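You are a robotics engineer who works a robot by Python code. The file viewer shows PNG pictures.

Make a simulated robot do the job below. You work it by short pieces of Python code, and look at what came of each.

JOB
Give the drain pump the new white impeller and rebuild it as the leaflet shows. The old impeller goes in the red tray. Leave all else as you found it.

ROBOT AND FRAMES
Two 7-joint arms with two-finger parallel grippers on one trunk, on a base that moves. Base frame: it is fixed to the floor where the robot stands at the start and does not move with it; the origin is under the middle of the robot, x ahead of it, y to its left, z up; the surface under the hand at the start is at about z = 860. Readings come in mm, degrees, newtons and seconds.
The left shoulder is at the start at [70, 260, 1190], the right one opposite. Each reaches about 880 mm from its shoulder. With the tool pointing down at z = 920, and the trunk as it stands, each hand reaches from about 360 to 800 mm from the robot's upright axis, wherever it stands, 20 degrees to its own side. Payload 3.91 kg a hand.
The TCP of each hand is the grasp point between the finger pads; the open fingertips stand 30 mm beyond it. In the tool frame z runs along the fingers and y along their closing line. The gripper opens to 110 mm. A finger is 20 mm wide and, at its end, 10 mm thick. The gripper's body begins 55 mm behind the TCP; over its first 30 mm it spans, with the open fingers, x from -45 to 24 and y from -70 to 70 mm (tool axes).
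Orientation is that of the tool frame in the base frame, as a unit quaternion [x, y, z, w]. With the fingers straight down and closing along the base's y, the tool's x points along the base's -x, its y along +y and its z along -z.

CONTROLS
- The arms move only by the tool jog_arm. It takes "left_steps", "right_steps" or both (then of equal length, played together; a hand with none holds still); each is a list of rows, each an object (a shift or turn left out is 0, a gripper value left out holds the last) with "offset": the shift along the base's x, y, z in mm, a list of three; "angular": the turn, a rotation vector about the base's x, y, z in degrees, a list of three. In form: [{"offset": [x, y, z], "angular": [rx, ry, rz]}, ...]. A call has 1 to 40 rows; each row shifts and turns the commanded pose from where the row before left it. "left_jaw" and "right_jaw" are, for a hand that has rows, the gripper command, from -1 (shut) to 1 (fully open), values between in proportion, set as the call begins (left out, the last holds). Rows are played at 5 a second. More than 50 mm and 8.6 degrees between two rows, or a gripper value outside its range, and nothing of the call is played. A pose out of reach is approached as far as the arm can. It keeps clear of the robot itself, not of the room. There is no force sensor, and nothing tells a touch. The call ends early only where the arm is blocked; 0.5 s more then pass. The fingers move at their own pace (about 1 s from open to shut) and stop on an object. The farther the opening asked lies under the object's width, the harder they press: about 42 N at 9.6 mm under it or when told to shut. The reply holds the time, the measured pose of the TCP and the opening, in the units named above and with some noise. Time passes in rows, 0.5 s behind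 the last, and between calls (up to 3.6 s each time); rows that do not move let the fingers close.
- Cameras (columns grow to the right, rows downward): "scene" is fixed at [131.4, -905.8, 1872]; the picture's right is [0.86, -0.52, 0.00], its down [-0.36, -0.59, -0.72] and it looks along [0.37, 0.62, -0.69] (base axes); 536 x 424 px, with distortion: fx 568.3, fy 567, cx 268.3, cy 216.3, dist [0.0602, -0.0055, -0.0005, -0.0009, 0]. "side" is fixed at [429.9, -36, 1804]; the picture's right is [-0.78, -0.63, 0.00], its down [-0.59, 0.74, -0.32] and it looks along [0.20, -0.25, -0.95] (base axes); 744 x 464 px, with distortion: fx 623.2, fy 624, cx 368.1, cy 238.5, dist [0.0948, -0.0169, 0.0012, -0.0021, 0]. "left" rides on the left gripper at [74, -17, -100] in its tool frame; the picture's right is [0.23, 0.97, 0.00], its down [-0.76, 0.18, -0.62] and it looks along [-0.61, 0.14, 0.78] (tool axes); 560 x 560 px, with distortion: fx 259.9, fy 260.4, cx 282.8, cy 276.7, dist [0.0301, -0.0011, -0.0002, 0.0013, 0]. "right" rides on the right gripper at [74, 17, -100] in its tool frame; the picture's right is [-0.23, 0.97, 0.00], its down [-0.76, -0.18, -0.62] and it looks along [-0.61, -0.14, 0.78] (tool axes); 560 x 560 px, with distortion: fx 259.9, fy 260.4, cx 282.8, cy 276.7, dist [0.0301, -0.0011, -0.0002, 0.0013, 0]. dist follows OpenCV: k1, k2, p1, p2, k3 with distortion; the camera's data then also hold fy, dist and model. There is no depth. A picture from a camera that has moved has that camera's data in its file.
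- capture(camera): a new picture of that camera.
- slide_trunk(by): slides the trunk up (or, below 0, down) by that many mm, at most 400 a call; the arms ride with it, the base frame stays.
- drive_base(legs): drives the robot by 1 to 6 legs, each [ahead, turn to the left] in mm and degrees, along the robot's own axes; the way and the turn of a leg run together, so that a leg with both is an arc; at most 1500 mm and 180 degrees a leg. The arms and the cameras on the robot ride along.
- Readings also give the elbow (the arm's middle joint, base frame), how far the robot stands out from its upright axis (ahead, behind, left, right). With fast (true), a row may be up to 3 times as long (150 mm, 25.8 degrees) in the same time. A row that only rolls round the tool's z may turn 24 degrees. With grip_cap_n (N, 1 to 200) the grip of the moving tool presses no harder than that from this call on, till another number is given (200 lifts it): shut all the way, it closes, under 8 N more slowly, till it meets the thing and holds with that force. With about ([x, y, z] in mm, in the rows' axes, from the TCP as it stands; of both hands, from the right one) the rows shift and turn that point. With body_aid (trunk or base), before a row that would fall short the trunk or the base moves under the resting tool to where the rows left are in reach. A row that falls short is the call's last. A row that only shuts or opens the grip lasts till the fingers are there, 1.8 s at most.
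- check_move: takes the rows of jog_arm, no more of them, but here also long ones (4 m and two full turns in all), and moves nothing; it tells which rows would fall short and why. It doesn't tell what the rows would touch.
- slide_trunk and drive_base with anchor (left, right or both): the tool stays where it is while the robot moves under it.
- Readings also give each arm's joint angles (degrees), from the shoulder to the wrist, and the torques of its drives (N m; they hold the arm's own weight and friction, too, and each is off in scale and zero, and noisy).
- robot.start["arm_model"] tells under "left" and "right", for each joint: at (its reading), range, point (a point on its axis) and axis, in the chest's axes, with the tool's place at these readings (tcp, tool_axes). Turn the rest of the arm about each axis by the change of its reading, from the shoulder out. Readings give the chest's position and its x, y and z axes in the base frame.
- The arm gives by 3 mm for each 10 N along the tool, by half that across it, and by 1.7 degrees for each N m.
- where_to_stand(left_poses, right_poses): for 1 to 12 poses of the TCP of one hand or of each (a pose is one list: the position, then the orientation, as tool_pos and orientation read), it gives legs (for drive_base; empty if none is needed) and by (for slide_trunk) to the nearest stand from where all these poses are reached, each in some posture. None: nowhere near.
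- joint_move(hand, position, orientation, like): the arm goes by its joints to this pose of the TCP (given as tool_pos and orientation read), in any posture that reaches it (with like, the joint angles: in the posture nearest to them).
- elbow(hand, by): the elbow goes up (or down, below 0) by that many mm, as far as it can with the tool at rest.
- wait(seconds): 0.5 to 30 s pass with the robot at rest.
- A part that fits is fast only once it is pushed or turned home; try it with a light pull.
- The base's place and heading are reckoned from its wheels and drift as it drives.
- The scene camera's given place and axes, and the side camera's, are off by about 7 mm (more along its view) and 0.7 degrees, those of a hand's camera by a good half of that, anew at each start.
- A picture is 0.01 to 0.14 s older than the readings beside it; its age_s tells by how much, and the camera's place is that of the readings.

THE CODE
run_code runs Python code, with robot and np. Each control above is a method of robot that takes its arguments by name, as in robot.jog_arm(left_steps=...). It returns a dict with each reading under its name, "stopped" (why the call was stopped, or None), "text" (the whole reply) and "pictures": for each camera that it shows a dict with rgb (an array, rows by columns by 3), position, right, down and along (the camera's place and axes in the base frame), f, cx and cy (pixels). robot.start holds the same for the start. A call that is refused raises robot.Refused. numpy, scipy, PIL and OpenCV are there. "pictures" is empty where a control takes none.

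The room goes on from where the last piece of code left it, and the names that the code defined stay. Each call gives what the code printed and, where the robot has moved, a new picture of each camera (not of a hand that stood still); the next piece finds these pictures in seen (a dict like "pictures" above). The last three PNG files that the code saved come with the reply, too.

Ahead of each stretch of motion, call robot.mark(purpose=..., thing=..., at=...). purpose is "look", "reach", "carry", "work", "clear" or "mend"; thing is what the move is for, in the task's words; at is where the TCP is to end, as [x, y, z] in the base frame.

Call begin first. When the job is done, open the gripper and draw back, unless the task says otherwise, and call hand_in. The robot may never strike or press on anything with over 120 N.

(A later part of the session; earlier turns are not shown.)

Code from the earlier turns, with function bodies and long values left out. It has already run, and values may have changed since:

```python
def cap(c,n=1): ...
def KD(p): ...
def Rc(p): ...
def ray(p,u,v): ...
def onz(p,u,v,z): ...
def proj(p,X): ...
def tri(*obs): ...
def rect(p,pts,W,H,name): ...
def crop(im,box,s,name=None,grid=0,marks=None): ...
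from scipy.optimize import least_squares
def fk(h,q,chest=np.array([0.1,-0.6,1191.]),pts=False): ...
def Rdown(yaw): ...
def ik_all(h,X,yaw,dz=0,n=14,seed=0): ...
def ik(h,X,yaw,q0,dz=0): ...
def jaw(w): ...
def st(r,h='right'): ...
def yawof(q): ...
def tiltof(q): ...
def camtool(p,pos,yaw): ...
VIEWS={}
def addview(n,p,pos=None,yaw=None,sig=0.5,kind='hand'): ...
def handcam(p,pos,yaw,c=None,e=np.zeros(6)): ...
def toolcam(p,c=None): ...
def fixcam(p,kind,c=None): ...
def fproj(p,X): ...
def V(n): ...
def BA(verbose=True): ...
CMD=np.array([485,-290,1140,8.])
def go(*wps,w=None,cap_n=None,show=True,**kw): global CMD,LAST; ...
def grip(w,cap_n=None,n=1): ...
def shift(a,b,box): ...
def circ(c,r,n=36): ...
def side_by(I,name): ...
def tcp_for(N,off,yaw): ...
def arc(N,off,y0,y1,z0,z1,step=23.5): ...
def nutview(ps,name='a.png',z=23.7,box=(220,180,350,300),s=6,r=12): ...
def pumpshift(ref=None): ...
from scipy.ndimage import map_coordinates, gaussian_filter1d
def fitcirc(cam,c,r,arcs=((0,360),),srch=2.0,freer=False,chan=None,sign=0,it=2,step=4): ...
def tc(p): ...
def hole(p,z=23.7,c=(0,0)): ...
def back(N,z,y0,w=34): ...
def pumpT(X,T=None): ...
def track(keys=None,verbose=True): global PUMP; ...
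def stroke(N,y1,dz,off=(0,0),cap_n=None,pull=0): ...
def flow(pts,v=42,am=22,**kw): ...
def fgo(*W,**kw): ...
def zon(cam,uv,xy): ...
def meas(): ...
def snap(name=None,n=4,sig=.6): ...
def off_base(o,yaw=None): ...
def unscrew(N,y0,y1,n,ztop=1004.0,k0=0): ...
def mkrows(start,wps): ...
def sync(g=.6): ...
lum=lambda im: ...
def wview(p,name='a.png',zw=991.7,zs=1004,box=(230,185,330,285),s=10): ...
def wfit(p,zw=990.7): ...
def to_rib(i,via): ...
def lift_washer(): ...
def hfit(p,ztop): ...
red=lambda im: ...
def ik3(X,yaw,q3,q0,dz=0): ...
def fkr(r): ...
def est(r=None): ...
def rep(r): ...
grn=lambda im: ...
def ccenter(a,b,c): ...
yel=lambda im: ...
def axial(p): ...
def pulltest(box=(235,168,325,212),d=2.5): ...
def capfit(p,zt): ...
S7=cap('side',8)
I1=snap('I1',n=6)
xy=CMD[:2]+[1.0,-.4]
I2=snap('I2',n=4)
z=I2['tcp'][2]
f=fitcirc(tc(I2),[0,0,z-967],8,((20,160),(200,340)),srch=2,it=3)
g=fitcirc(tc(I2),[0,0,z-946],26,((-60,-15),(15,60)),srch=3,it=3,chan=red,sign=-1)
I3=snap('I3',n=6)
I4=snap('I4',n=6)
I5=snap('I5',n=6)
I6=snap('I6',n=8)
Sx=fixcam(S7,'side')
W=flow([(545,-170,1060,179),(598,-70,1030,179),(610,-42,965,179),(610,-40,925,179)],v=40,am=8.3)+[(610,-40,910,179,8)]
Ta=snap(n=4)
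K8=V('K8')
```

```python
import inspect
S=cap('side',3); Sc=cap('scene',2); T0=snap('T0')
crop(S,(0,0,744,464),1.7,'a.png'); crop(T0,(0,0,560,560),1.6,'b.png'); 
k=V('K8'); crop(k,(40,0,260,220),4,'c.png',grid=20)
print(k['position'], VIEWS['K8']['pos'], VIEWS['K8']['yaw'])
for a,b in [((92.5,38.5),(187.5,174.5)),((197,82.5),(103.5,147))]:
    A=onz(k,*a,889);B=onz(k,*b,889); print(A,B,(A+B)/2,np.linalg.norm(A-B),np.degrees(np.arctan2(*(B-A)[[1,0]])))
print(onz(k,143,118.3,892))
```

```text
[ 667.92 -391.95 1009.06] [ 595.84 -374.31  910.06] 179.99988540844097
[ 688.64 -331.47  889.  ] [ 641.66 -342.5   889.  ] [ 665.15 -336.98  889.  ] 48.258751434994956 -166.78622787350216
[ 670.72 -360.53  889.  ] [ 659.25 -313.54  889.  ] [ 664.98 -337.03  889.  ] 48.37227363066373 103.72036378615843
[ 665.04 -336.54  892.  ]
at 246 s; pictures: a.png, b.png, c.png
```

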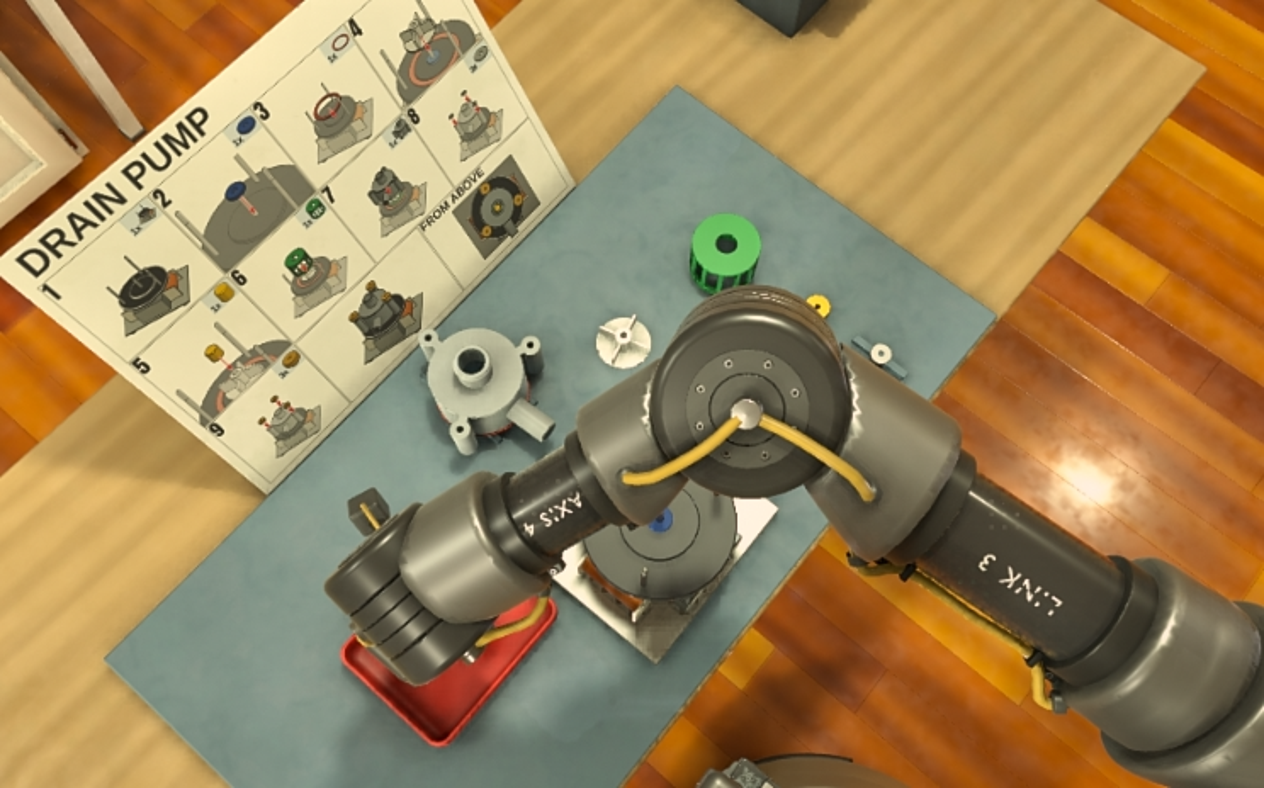

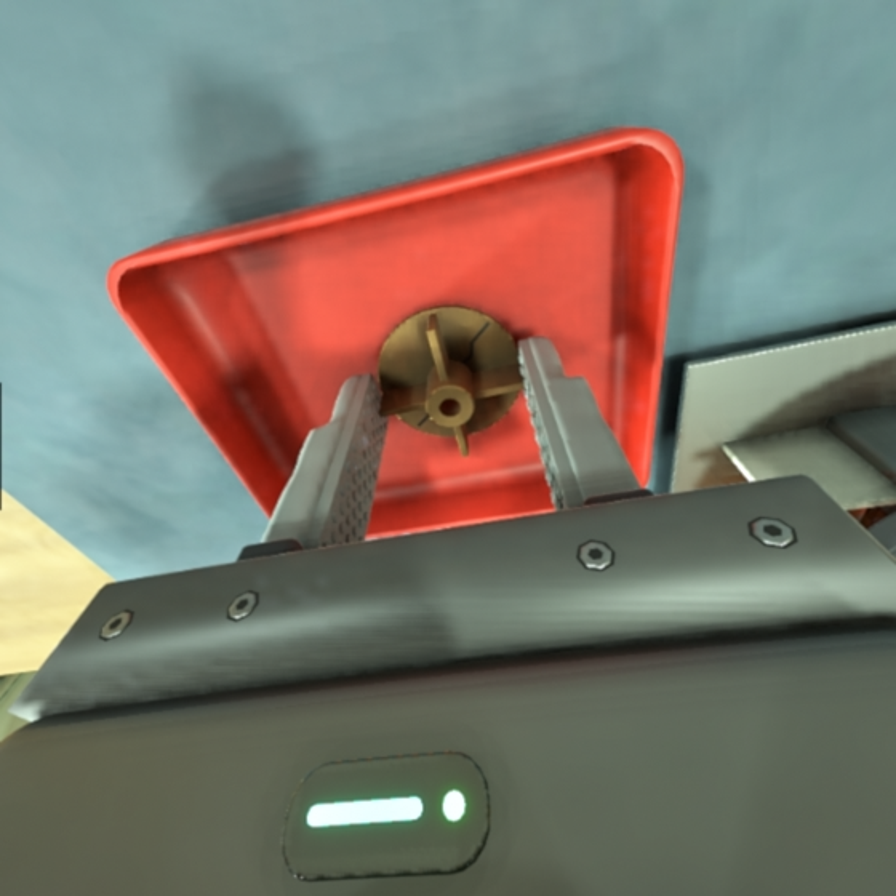

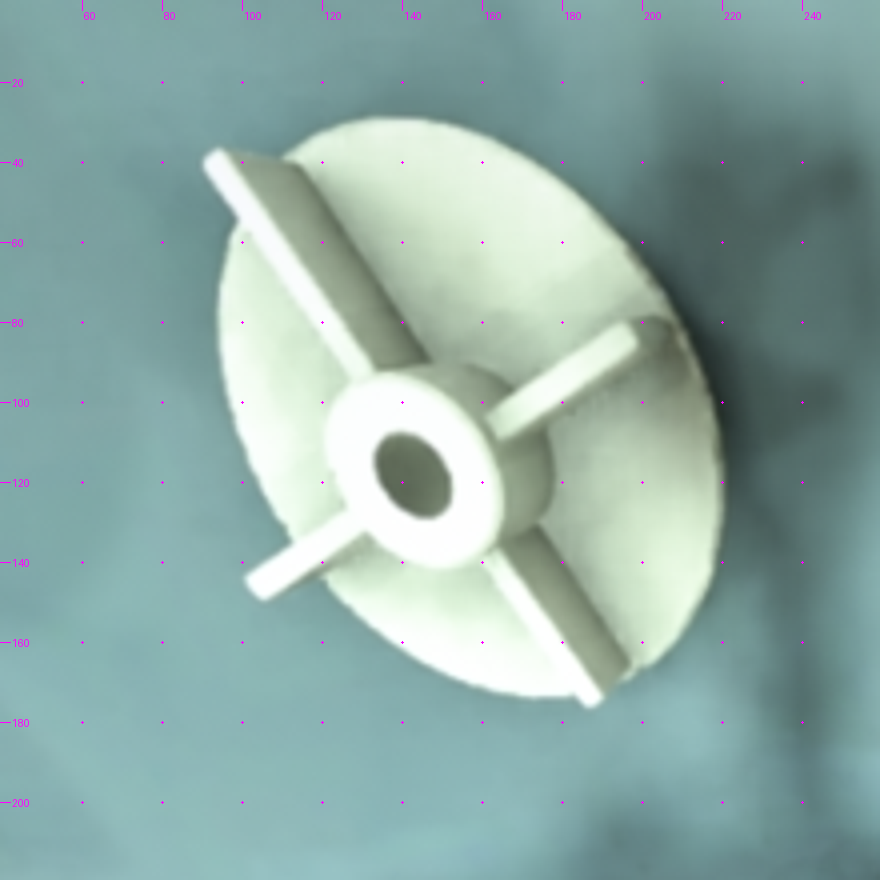

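```python
robot.mark(purpose='carry',thing='old impeller',at=[610,-40,907])
r=go((610,-40,906.8,179)); T1=snap('T1'); print(est())
print(shift(T0,T1,(245,195,320,275)), shift(T0,T1,(360,70,440,130)))
side_by([crop(T0,(200,150,380,330),4),crop(T1,(200,150,380,330),4)],'a.png')
```

```text
t 246.8 cmd [610.  -40.  906.8 179. ] err [-0.1 -0.6  1.7] fk [-2.  -0.5  2.8] dyaw 0.20 tilt [0.12 0.11] open 48.9 q7 -6.2 tq [17.74  1.62  5.6  -1.72  0.17 -0.08  0.06] ch [52.6, 0.0, 1191.7]
[[-0.1  -0.6   1.7 ]
 [-2.04 -0.45  2.77]
 [-0.29 -0.71  1.8 ]]
[-0.01  0.09] [ 2.19 -0.96]
at 247 s; pictures: scene, side, a.png
```

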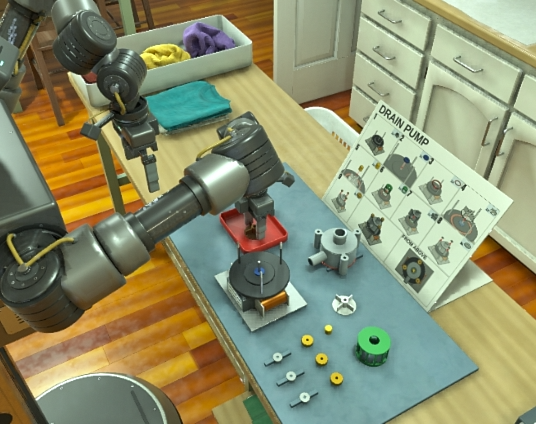

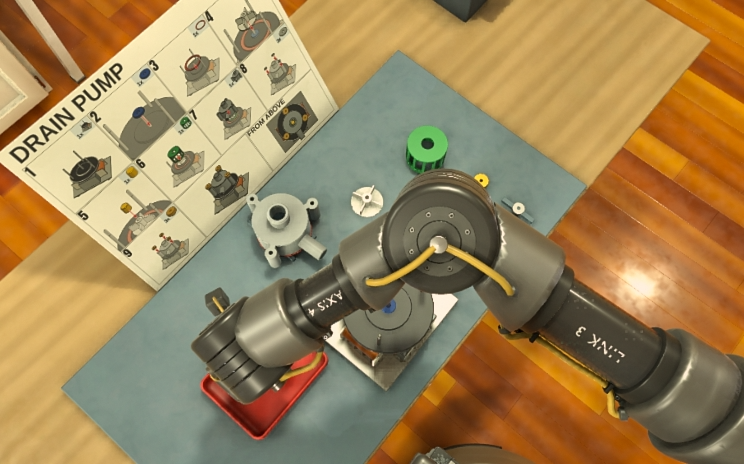

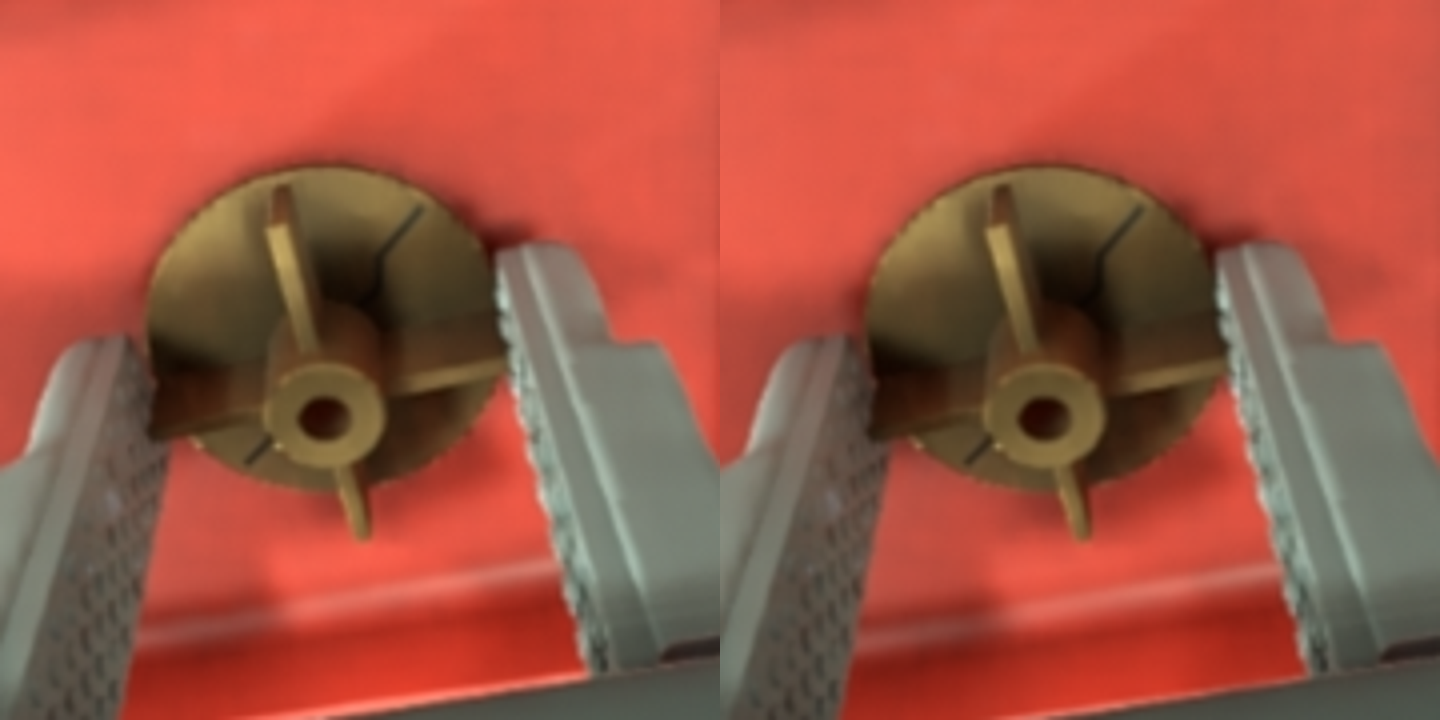

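```python
robot.mark(purpose='clear',thing='old impeller',at=[610,-40,960])
go((610,-40,908.5,179),w=66,cap_n=200)
T2=snap('T2',2)
robot.mark(purpose='reach',thing='new white impeller',at=[665,-336,930])
W=flow([(610,-40,955,179),(622,-90,1010,181),(650,-260,1012,190),(665,-333,975,193.5),(665,-336,930,193.5)],v=42,am=8.3)
r=fgo(*W)
N1=snap('N1'); print(est())
crop(N1,(150,120,410,340),4,'a.png',grid=20)
```

```text
t 247.3 cmd [610.  -40.  908.5 179. ] err [-0.1 -0.6 -0.3] fk [-1.9 -0.5  0.9] dyaw 0.31 tilt [0.12 0.11] open 65.9 q7 -6.2 tq [19.01  1.64  5.11 -2.27  0.12 -0.13  0.14] ch [52.8, 0.0, 1191.6]
t 250.2 cmd [ 665.  -336.   930.   193.5] err [-1.4  1.9 -1. ] fk [-2.3  2.3 -0.2] dyaw -0.06 tilt [-0.14  0.21] open 65.9 q7 -56.3 tq [19.67 -1.17  5.63 -2.56  0.08 -0.15  0.09] ch [52.5, 0.1, 1191.5]
[[-1.4   1.9  -1.  ]
 [-2.3   2.27 -0.22]
 [-0.32  1.46 -0.2 ]]
at 250 s; pictures: scene, right, side, a.png
```

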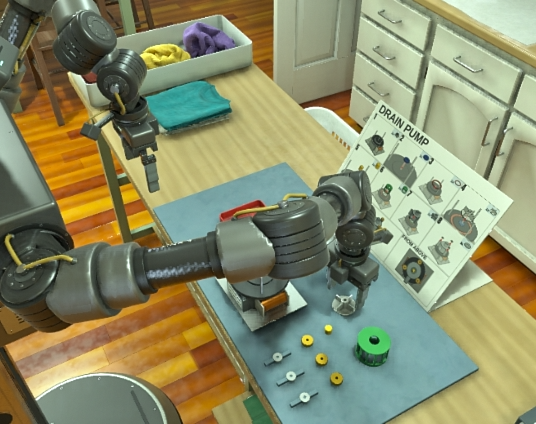

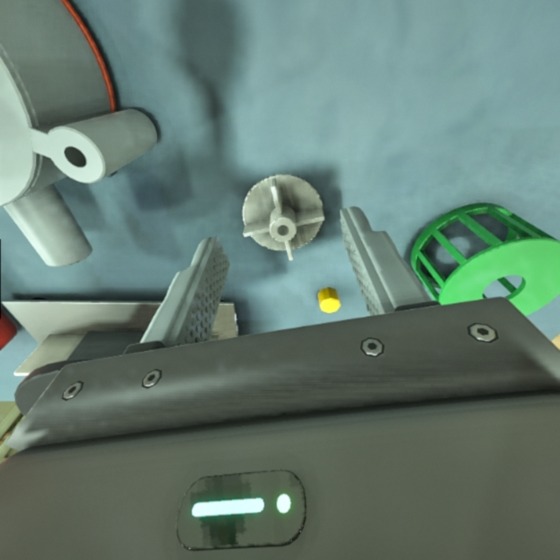

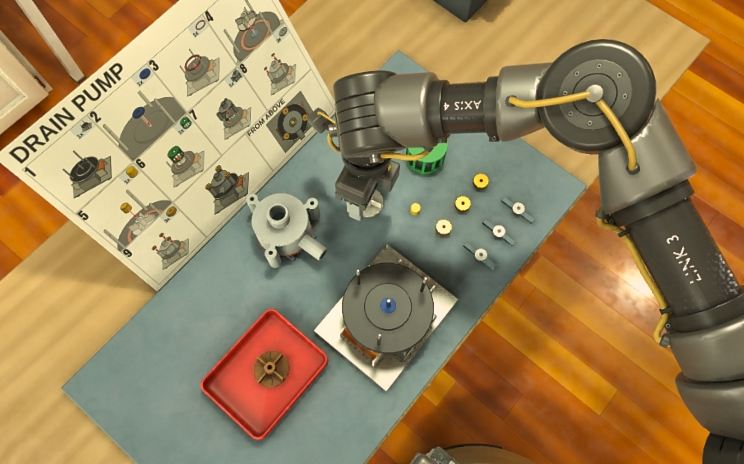

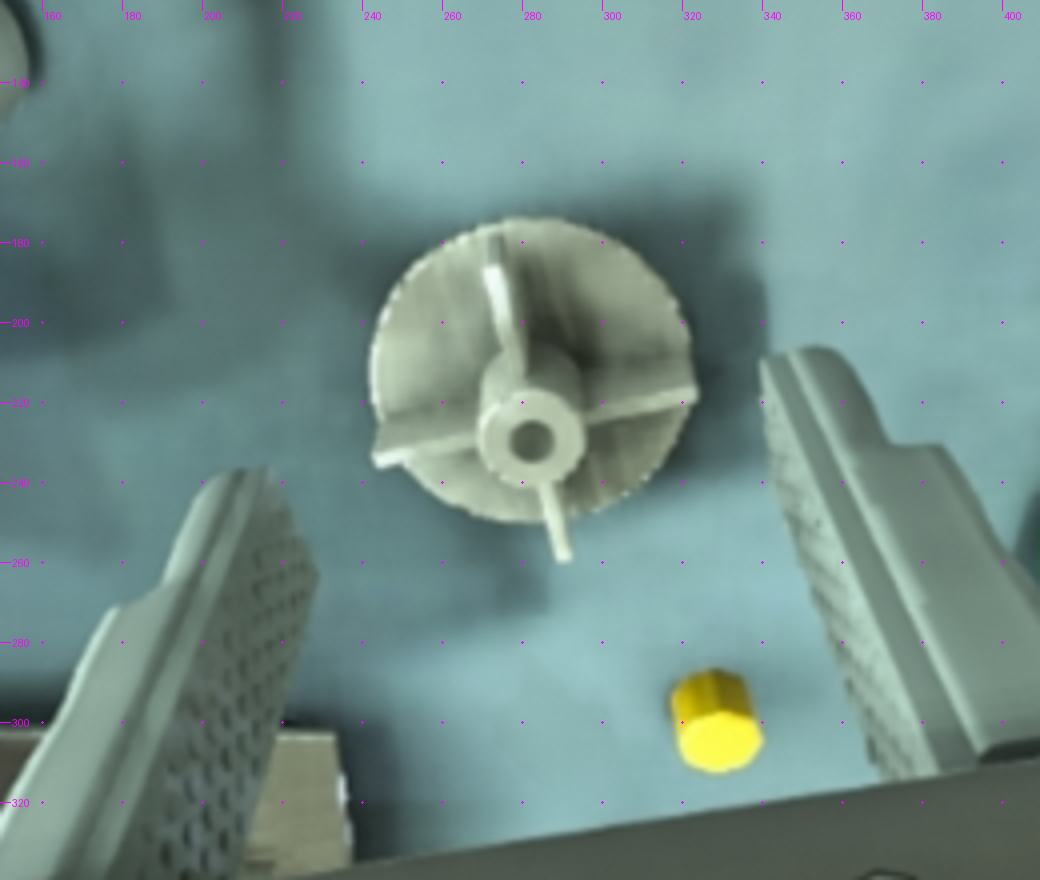

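```python
print(tri((V('K8'),143,118.3),(N1,282.4,229.6)))
for z in (890,891,892,893):
    print(z,fitcirc(N1,[*onz(N1,282.4,229.6,z)[:2],z],3.5,srch=1.2,freer=True,chan=lum,sign=1,it=3),fitcirc(V('K8'),[*onz(V('K8'),143,118.3,z)[:2],z],3.5,srch=1.2,freer=True,chan=lum,sign=1,it=3))
A=onz(N1,243,234.6,888);B=onz(N1,323.6,218,888);print(A,B,np.linalg.norm(A-B),np.degrees(np.arctan2(*(B-A)[[1,0]])))
A=onz(N1,272,186,888);B=onz(N1,290.5,259,888);print(A,B,np.linalg.norm(A-B),np.degrees(np.arctan2(*(B-A)[[1,0]])))
print(fitcirc(N1,[665,-336,873],26,((-60,90),),srch=3,freer=False,chan=lum,sign=-1,it=3), N1['tcp'])
S=cap('side',3); side_by([crop(S,(330,240,460,370),6),crop(S,(220,320,330,430),6)],'a.png')
```

```text
(array([ 664.75, -335.51,  890.51]), [np.float64(0.3844981041974779), np.float64(0.38449810419734287)])
890 (array([ 663.9 , -335.34,  890.  ]), 3.39, 0.04, 90) (array([ 664.89, -335.53,  890.  ]), 3.5, 0.02, 90)
891 (array([ 664.43, -335.33,  891.  ]), 3.36, 0.04, 90) (array([ 664.92, -336.  ,  891.  ]), 3.47, 0.02, 90)
892 (array([ 664.97, -335.33,  892.  ]), 3.34, 0.04, 90) (array([ 664.94, -336.48,  892.  ]), 3.44, 0.02, 90)
893 (array([ 665.5 , -335.32,  893.  ]), 3.31, 0.04, 90) (array([ 664.97, -336.95,  893.  ]), 3.41, 0.02, 90)
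[ 659.5  -311.26  888.  ] [ 670.78 -359.23  888.  ] 49.27904638184286 -76.76817944716605
[ 689.1  -329.42  888.  ] [ 641.8  -340.74  888.  ] 48.636060764660485 -166.54161075105307
(array([ 664.65, -335.23,  873.  ]), 26.0, 0.11, 38) [ 663.66 -334.12  929.53]
at 250 s; pictures: a.png
```

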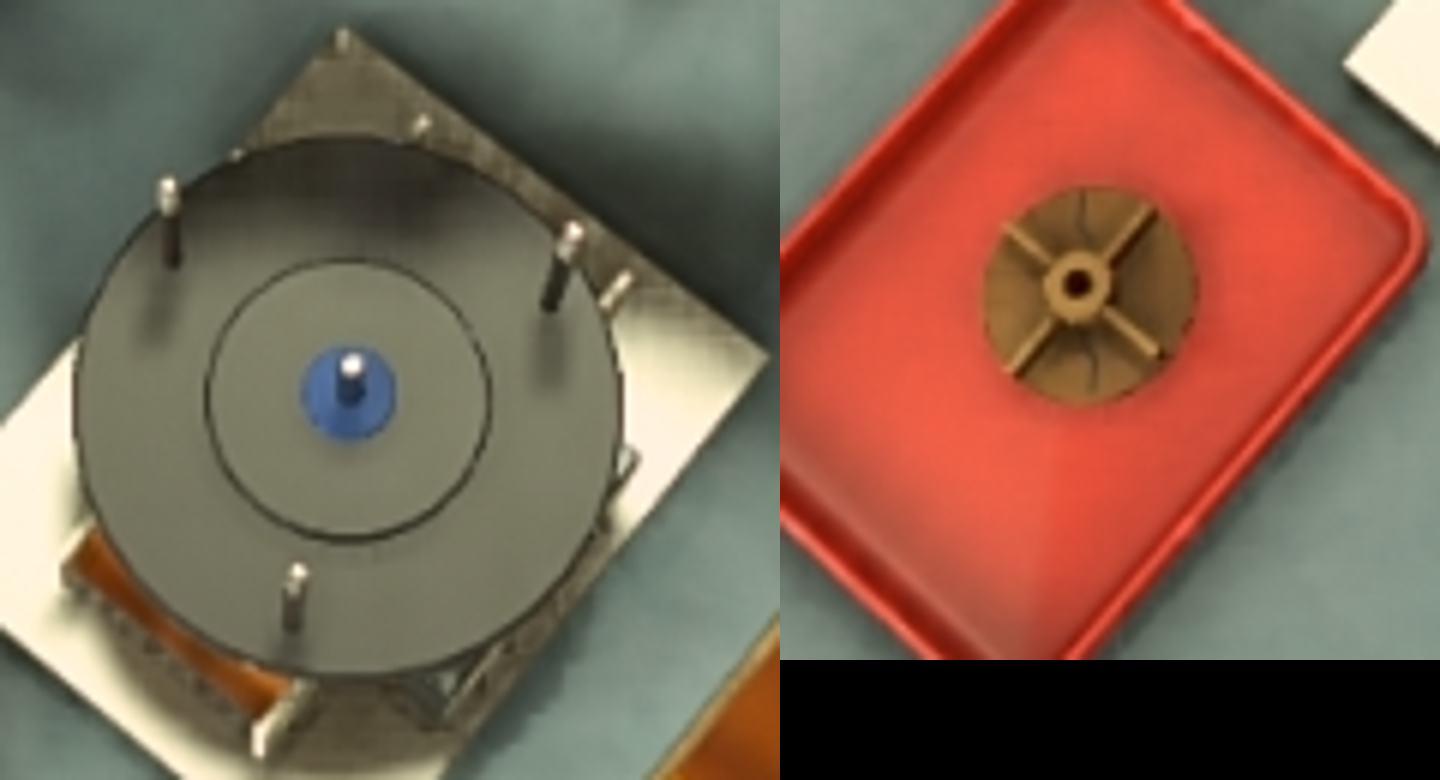

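```python
robot.mark(purpose='reach',thing='new white impeller',at=[664.5,-335.3,905])
r=go((665.6,-337.0,905.3,193.4,25)); N2=snap('N2'); print(est(),N2['tcp'])
def bore(p,zt,r=3.45): return fitcirc(tc(p),[0,0,zt],r,srch=2,freer=True,chan=lum,sign=1,it=3)
print(bore(N2,N2['tcp'][2]-891), bore(V('I3'),13.8))
side_by([crop(N2,(200,150,380,330),4,grid=20),crop(V('I3'),(200,150,380,330),4,grid=20)],'a.png')
```

```text
t 251.0 cmd [ 665.6 -337.   905.3  193.4] err [-0.3  2.9  1.5] fk [-0.6  3.7  0.9] dyaw 0.04 tilt [-0.03  0.23] open 65.9 q7 -56.9 tq [20.26 -0.46  5.3  -2.07  0.11 -0.22  0.16] ch [53.3, 0.3, 1189.5]
[[-0.3   2.9   1.5 ]
 [-0.58  3.7   0.87]
 [ 1.27  2.99  1.4 ]] [ 665.73 -333.8   906.56]
(array([-1.9 ,  0.8 , 15.56]), 3.39, 0.08, 90) (array([-0.43,  0.85, 13.8 ]), 3.27, 0.2, 90)
at 251 s; pictures: scene, right, side, a.png
```

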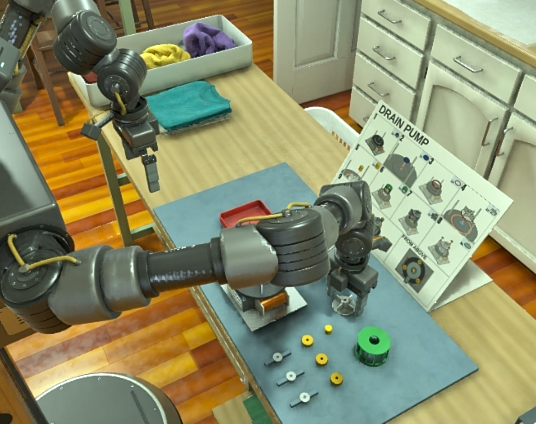

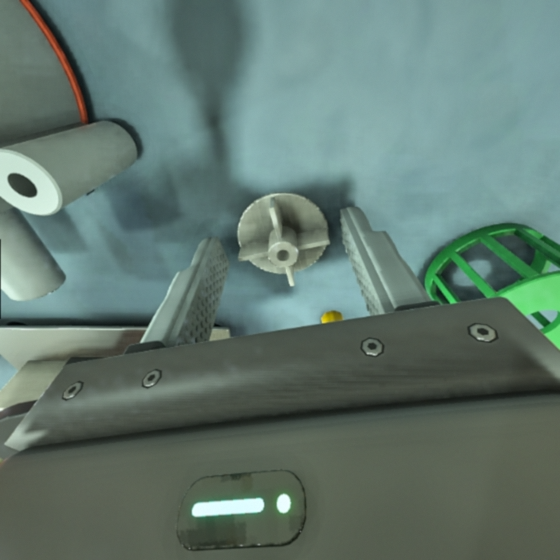

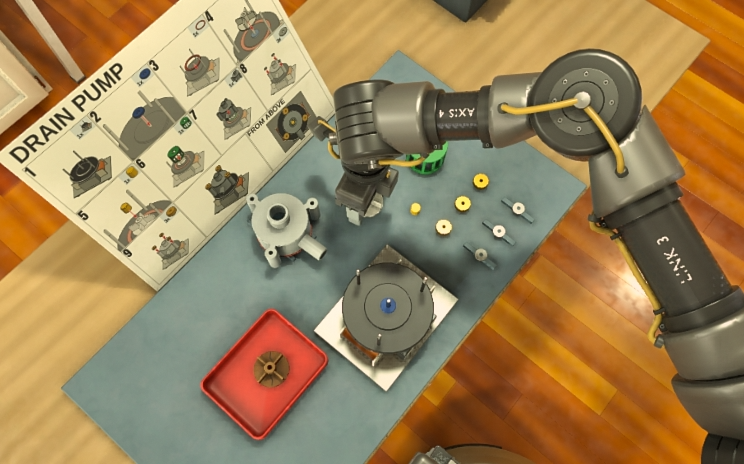

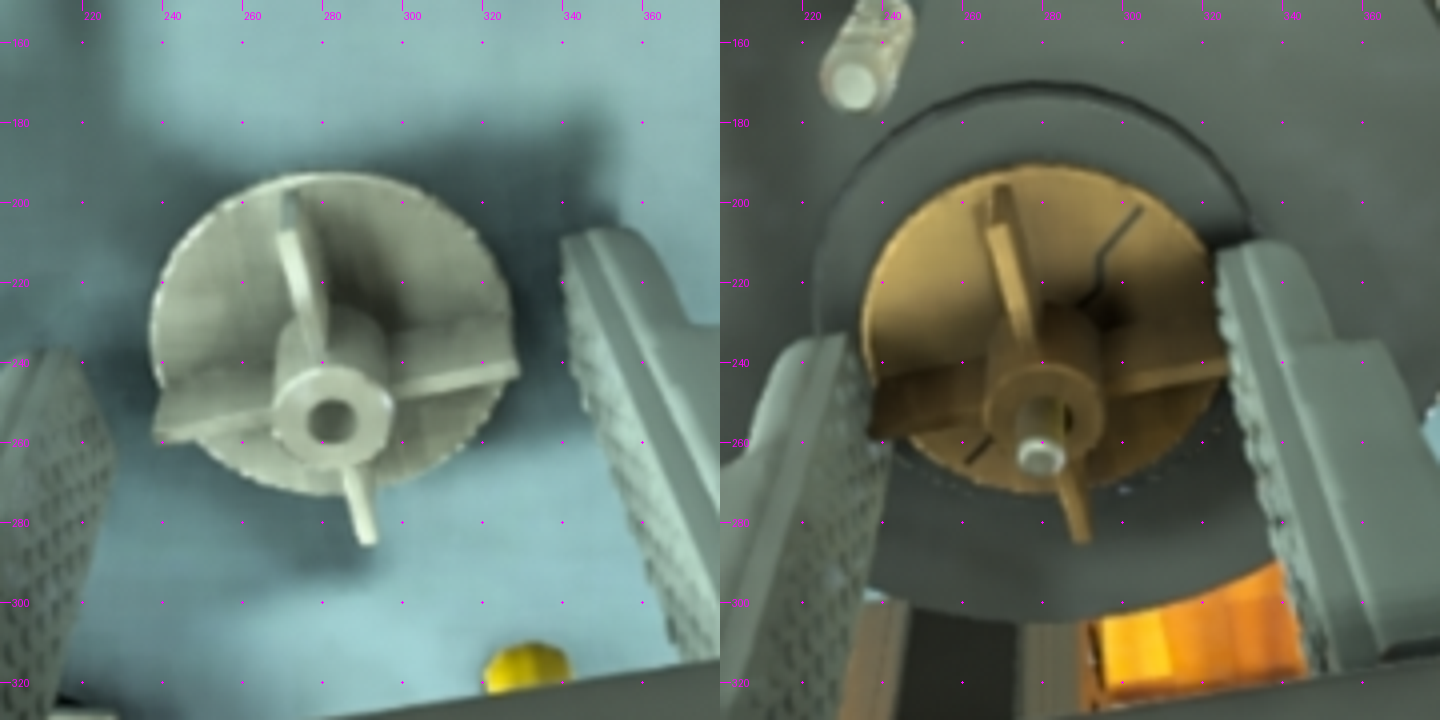

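```python
d=off_base((-1.6,0.8)); print(d)
r=go((CMD[0]+d[0],CMD[1]+d[1],CMD[2]-1,CMD[3]),(CMD[0]+d[0],CMD[1]+d[1],CMD[2]-1,CMD[3]),w=0,cap_n=20)
N3=snap('N3'); print(est(),N3['tcp'])
print(bore(N3,N3['tcp'][2]-891), bore(V('T1'),13.8), bore(V('T0'),13.8))
side_by([crop(N3,(200,150,380,330),4,grid=20),crop(V('T0'),(200,150,380,330),4,grid=20)],'a.png')
```

```text
[-1.37 -1.15]
t 252.1 cmd [ 664.2 -338.1  904.3  193.4] err [-1.1  2.2 -0.5] fk [-0.5  2.9  0.9] dyaw 0.04 tilt [-0.04  0.34] open 49.9 q7 -56.9 tq [19.78 -1.25  5.71 -1.88 -0.03 -0.11  0.05] ch [53.5, 0.2, 1189.5]
[[-1.1   2.2  -0.5 ]
 [-0.53  2.93  0.91]
 [-0.03  1.79  1.5 ]] [ 663.65 -335.79  904.94]
(array([ 0.99,  0.24, 13.94]), 3.37, 0.11, 90) (array([-0.16,  0.25, 13.8 ]), 3.37, 0.03, 90) (array([-0.14,  0.25, 13.8 ]), 3.37, 0.03, 90)
at 252 s; pictures: scene, right, side, a.png
```

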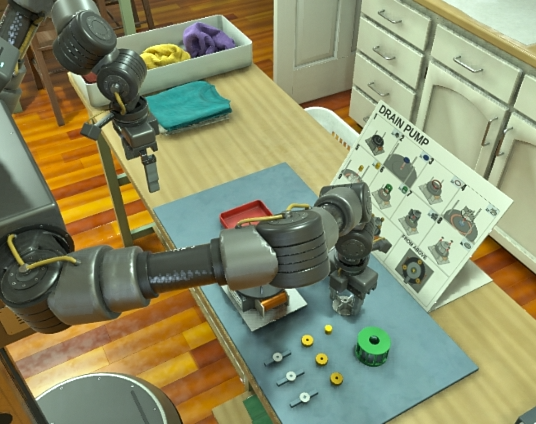

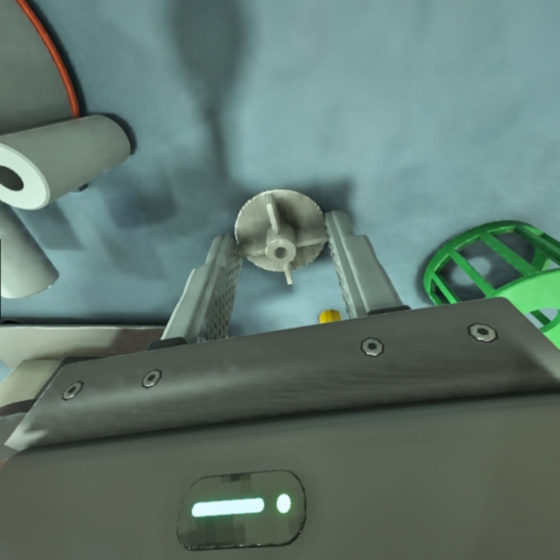

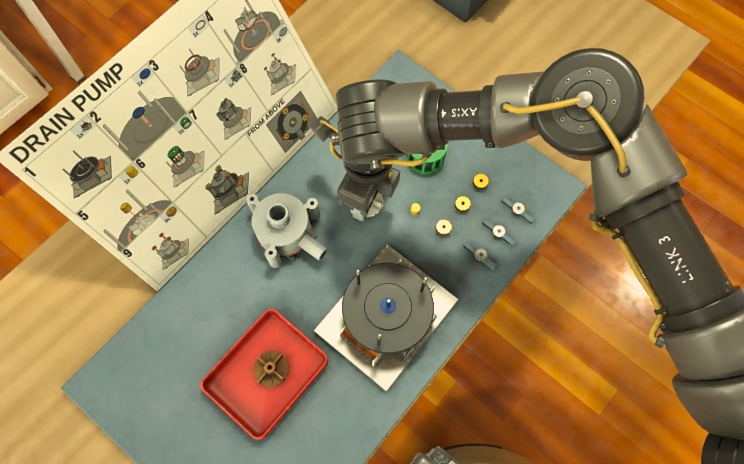

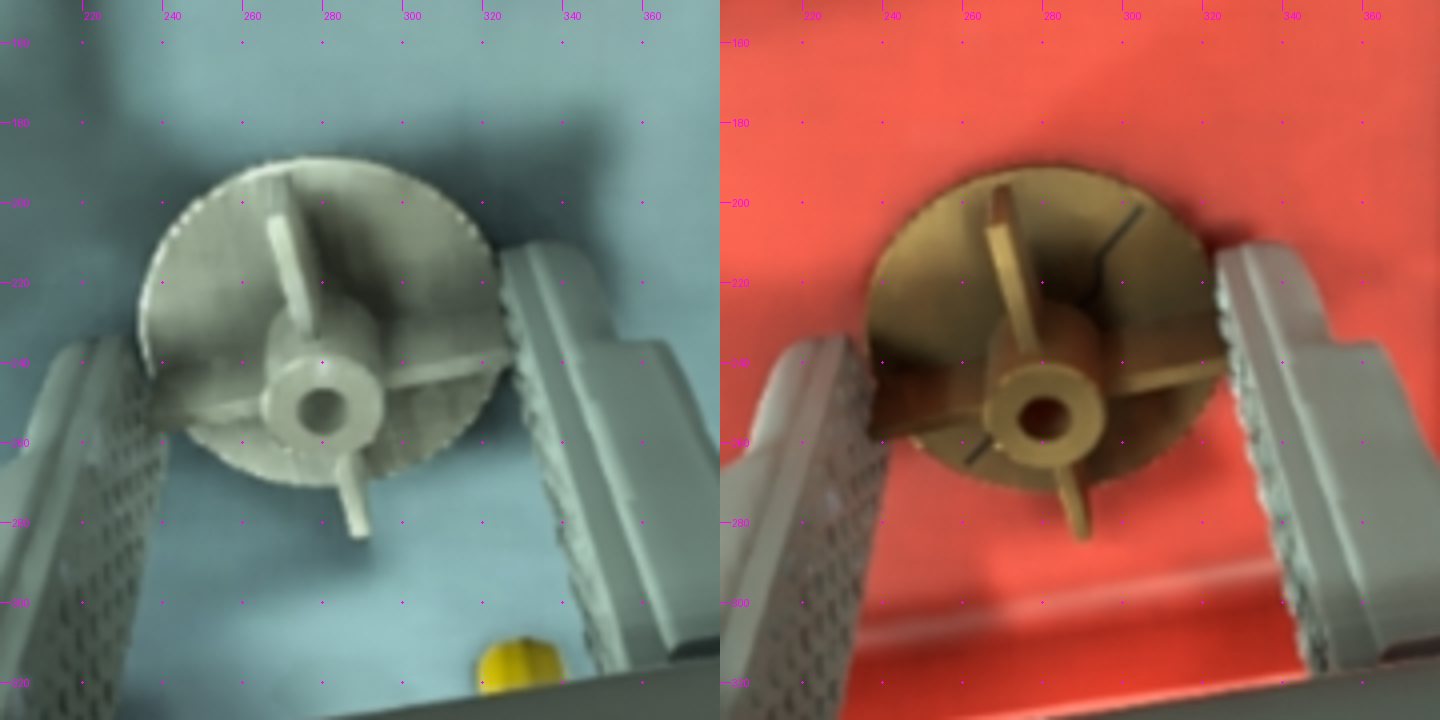

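```python
robot.mark(purpose='carry',thing='new white impeller',at=[525,-208,1014])
W=flow([(664,-337,950,193),(640,-315,1025,190),(575,-255,1056,183),(528,-211,1052,179),(524.6,-208.2,1030,179),(524.6,-208.2,1014,179)],v=42,am=8.3)
r=fgo(*W)
N4=snap('N4'); print(est(),N4['tcp'])
print(bore(N4,13.94))
for n in ['I3','I4','I5','I6']: print(n,VIEWS[n]['pos'],VIEWS[n]['yaw'])
side_by([crop(N4,(150,100,410,360),2.8,grid=20),crop(V('I5'),(150,100,410,360),2.8,grid=20)],'a.png')
```

```text
t 254.6 cmd [ 524.6 -208.2 1014.   179. ] err [ 0.1  0.1 -0.4] fk [-0.2  1.1 -0.1] dyaw 0.43 tilt [0.   0.11] open 49.0 q7 -3.3 tq [16.58 -1.06  5.87 -1.96  0.02 -0.15 -0.02] ch [53.1, 0.4, 1190.2]
[[ 0.1   0.1  -0.4 ]
 [-0.15  1.11 -0.11]
 [-0.19  1.09  0.1 ]] [ 524.52 -207.43 1013.86]
(array([ 1.35,  0.17, 13.94]), 3.36, 0.04, 90)
I3 [ 525.62 -208.18  978.51] 179.31223180108097
I4 [ 525.65 -208.03  984.45] 179.19741388925615
I5 [ 525.47 -208.81 1006.03] 179.19775761335436
I6 [ 525.74 -209.07 1052.98] 179.31234431707594
at 255 s; pictures: scene, right, side, a.png
```

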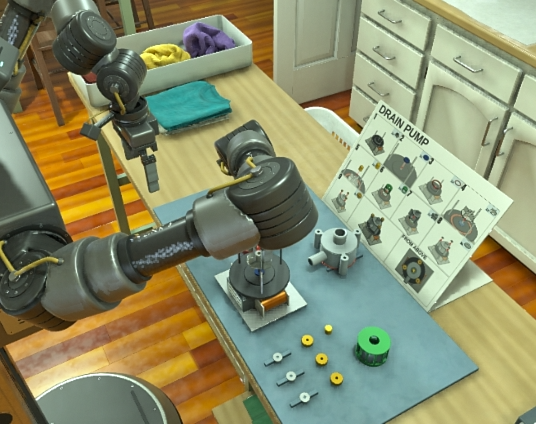

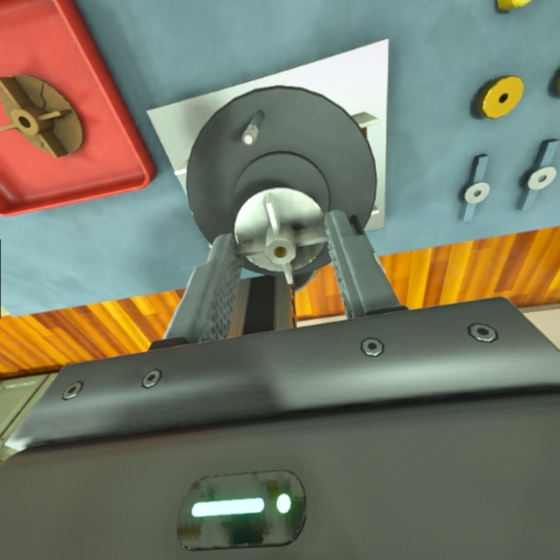

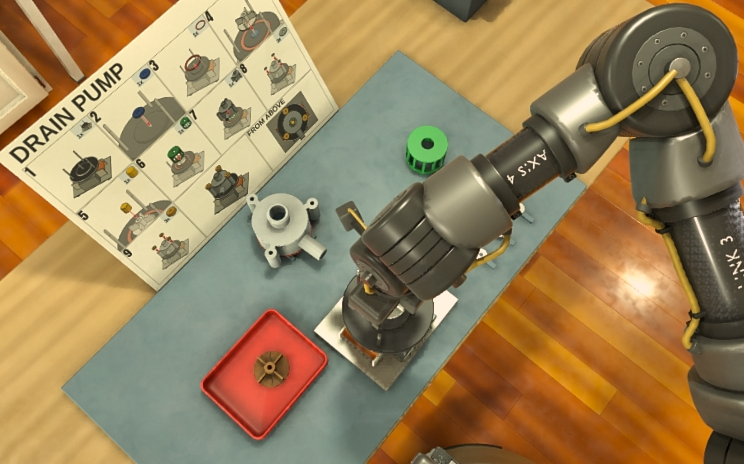

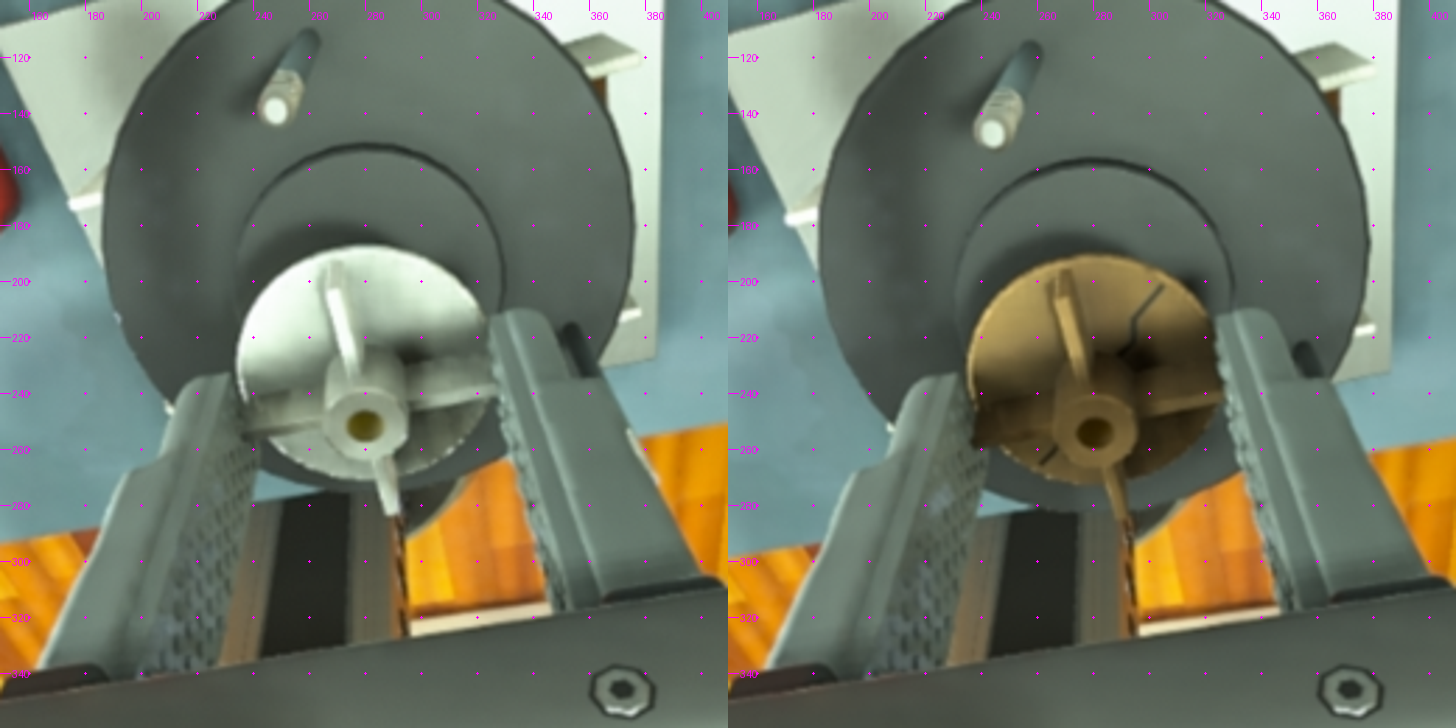

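```python
def fit3(cam,c,r,arcs,srch=2.0,chan=None,sign=0,it=3,step=3,fz=True):
    """circle of known radius, centre free in x,y,(z), plane normal z"""
    c=np.array(c,float); im=cam['rgb'].astype(float)
    if chan is not None: im=chan(im)[...,None]
    ang=np.radians(np.concatenate([np.arange(a,b,step) for a,b in arcs]))
    for k in range(it):
        ts=np.arange(-srch,srch+.01,.1); uvs=[]
        for a in ang:
            X=np.c_[c[0]+(r+ts)*np.cos(a),c[1]+(r+ts)*np.sin(a),np.full(len(ts),c[2])]; uv=fproj(cam,X)
            if uv.min()<1 or uv.max()>558: continue
            pr=np.stack([map_coordinates(im[...,j],[uv[:,1],uv[:,0]],order=1) for j in range(im.shape[2])],1)
            g=gaussian_filter1d(pr,3,axis=0,order=1,mode='nearest'); g=np.linalg.norm(g,axis=1) if not sign else g[:,0]*sign
            i=np.argmax(g)
            if 0<i<len(ts)-1:
                lo,hi=max(0,i-5),min(len(ts),i+6); w=np.clip(g[lo:hi]-.7*g[i],0,None); uvs.append((uv[lo:hi]*w[:,None]).sum(0)/w.sum())
        R=[ray(cam,*uv) for uv in uvs]; O=np.array([o for o,d in R]); D=np.array([d for o,d in R])
        def res(x):
            z=x[2] if fz else c[2]; P=O+D*((z-O[:,2])/D[:,2])[:,None]; return np.hypot(P[:,0]-x[0],P[:,1]-x[1])-r
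        s=least_squares(res,c if fz else c[:2],loss='cauchy',f_scale=.2); c[:len(s.x)]=s.x; srch=max(1.,srch*.6)
    return c.round(2),round(float(np.median(np.abs(s.fun))),2),len(uvs)
for n in ['I3','I4','I5','I6','N4']:
    p=V(n); z=VIEWS[n]['pos'][2]; t=tc(p)
    print(n,round(z,1),'flange',fitcirc(t,[0,0,z-935.2],68,((-85,70),),srch=4,freer=True,it=3),'raised',fitcirc(t,[0,0,z-939],35,((-60,60),),srch=3,freer=False,chan=lum,sign=-1,it=3))
    print('    disc',fitcirc(t,[0,0,31.5],26,((-65,65),(130,160),(200,230)),srch=2.5,freer=True,it=3))
```

```text
I3 978.5 flange (array([ 0.08, -0.27, 43.31]), 65.46, 0.13, 39) raised (array([-2.35, -0.52, 39.51]), 35.0, 0.14, 30)
    disc (array([ 0.28,  0.28, 31.5 ]), 25.98, 0.05, 49)
I4 984.4 flange (array([-0.07, -0.13, 49.25]), 65.69, 0.09, 39) raised (array([-2.38, -0.56, 45.45]), 35.0, 0.17, 30)
    disc (array([ 0.33,  0.3 , 31.5 ]), 26.01, 0.07, 49)
I5 1006.0 flange (array([-0.23, -0.25, 70.83]), 65.93, 0.07, 39) raised (array([-2.44, -0.43, 67.03]), 35.0, 0.17, 30)
    disc (array([ 0.49,  0.3 , 31.5 ]), 25.95, 0.08, 49)
I6 1053.0 flange (array([  0.2 ,  -0.4 , 117.78]), 65.51, 0.07, 39) raised (array([ -2.4 ,  -0.28, 113.98]), 35.0, 0.23, 30)
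    disc (array([ 0.44,  0.23, 31.5 ]), 26.0, 0.09, 49)
N4 1013.9 flange (array([ 0.85,  0.59, 78.66]), 65.82, 0.1, 39) raised (array([-1.42,  0.38, 74.86]), 35.0, 0.22, 30)
    disc (array([ 1.96,  0.48, 31.5 ]), 26.17, 0.09, 49)
at 255 s; pictures: none, as the robot has not moved
```

```python
def imp(p):
    t=tc(p); z=p['tcp'][2]
    f=fitcirc(t,[0,0,z-935.2],65.8,((-85,70),),srch=3,freer=True,it=3); r=fitcirc(t,[-2,0,z-939],35,((-60,60),),srch=3,chan=lum,sign=-1,it=3)
    d=fitcirc(t,[1.5,0,31.5],26,((-65,65),(130,160),(200,230)),srch=2.5,freer=True,it=3)
    e=((f[0]-d[0])[:2]-(-.4,-.53)+(r[0]-d[0])[:2]-(-2.75,-.8))/2
    print('z',z.round(1),'flange',f[0],f[1],'raised',r[0],'disc',d[0],d[1],'need',e); return e
e=imp(N4); d=off_base(e)
r=go((CMD[0]+d[0],CMD[1]+d[1],1011,CMD[3])); N5=snap('N5'); e=imp(N5)
```

```text
z 1013.9 flange [ 0.84  0.59 78.66] 65.83 raised [-1.42  0.39 74.86] disc [ 1.96  0.48 31.5 ] 26.17 need [-0.67  0.68]
t 255.1 cmd [ 523.9 -208.9 1011.   179. ] err [-0.8  0.6  0.4] fk [ 0.1 -0.6 -0.6] dyaw 0.43 tilt [0.   0.11] open 49.0 q7 -3.4 tq [15.35 -0.96  5.92 -2.27  0.15 -0.18 -0.03] ch [53.6, 0.1, 1190.2]
z 1010.9 flange [ 1.25 -0.59 75.66] 65.77 raised [-0.98 -0.77 71.86] disc [ 1.97  0.47 31.5 ] 26.15 need [-0.26 -0.49]
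at 255 s; pictures: scene, right, side
```

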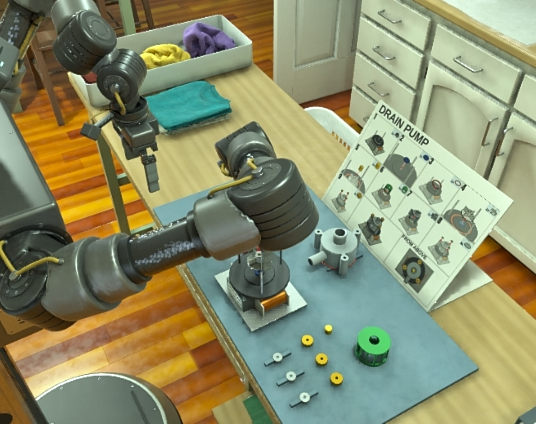

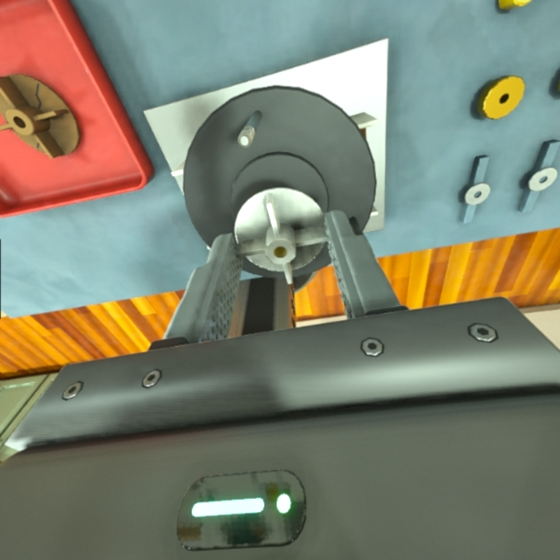

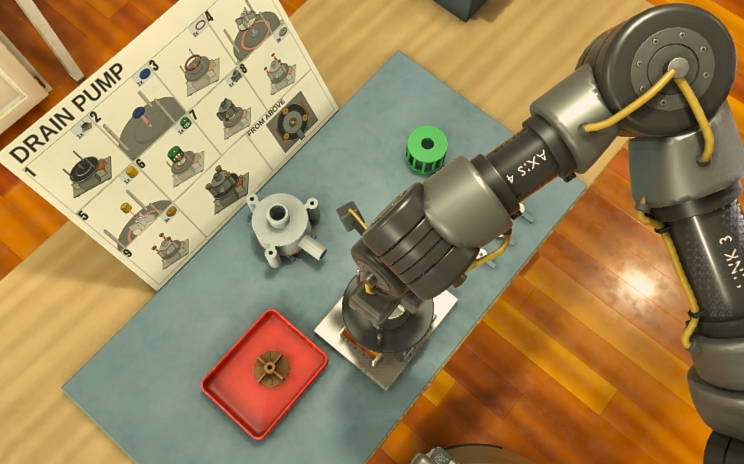

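```python
d=off_base(e)
r=go((CMD[0]+d[0],CMD[1]+d[1],1009.5,CMD[3]),(CMD[0]+d[0],CMD[1]+d[1],1004.5,CMD[3],3)); N6=snap('N6'); print(est()); e=imp(N6)
side_by([crop(N5,(200,150,380,330),4),crop(N6,(200,150,380,330),4)],'a.png')
```

```text
t 256.0 cmd [ 523.7 -208.4 1004.5  179. ] err [ 0.3 -0.4  0.3] fk [-0.  -0.3  0.5] dyaw 0.43 tilt [0.   0.11] open 49.0 q7 -3.2 tq [16.23 -0.41  5.53 -2.51  0.05 -0.18 -0.01] ch [53.8, -0.3, 1190.4]
[[ 0.3  -0.4   0.3 ]
 [-0.01 -0.25  0.55]
 [ 2.21 -0.71  1.  ]]
z 1005.1 flange [ 1.77  0.22 69.92] 65.58 raised [-0.65  0.16 66.12] disc [ 1.97  0.46 31.5 ] 26.13 need [0.16 0.4 ]
at 256 s; pictures: scene, right, side, a.png
```

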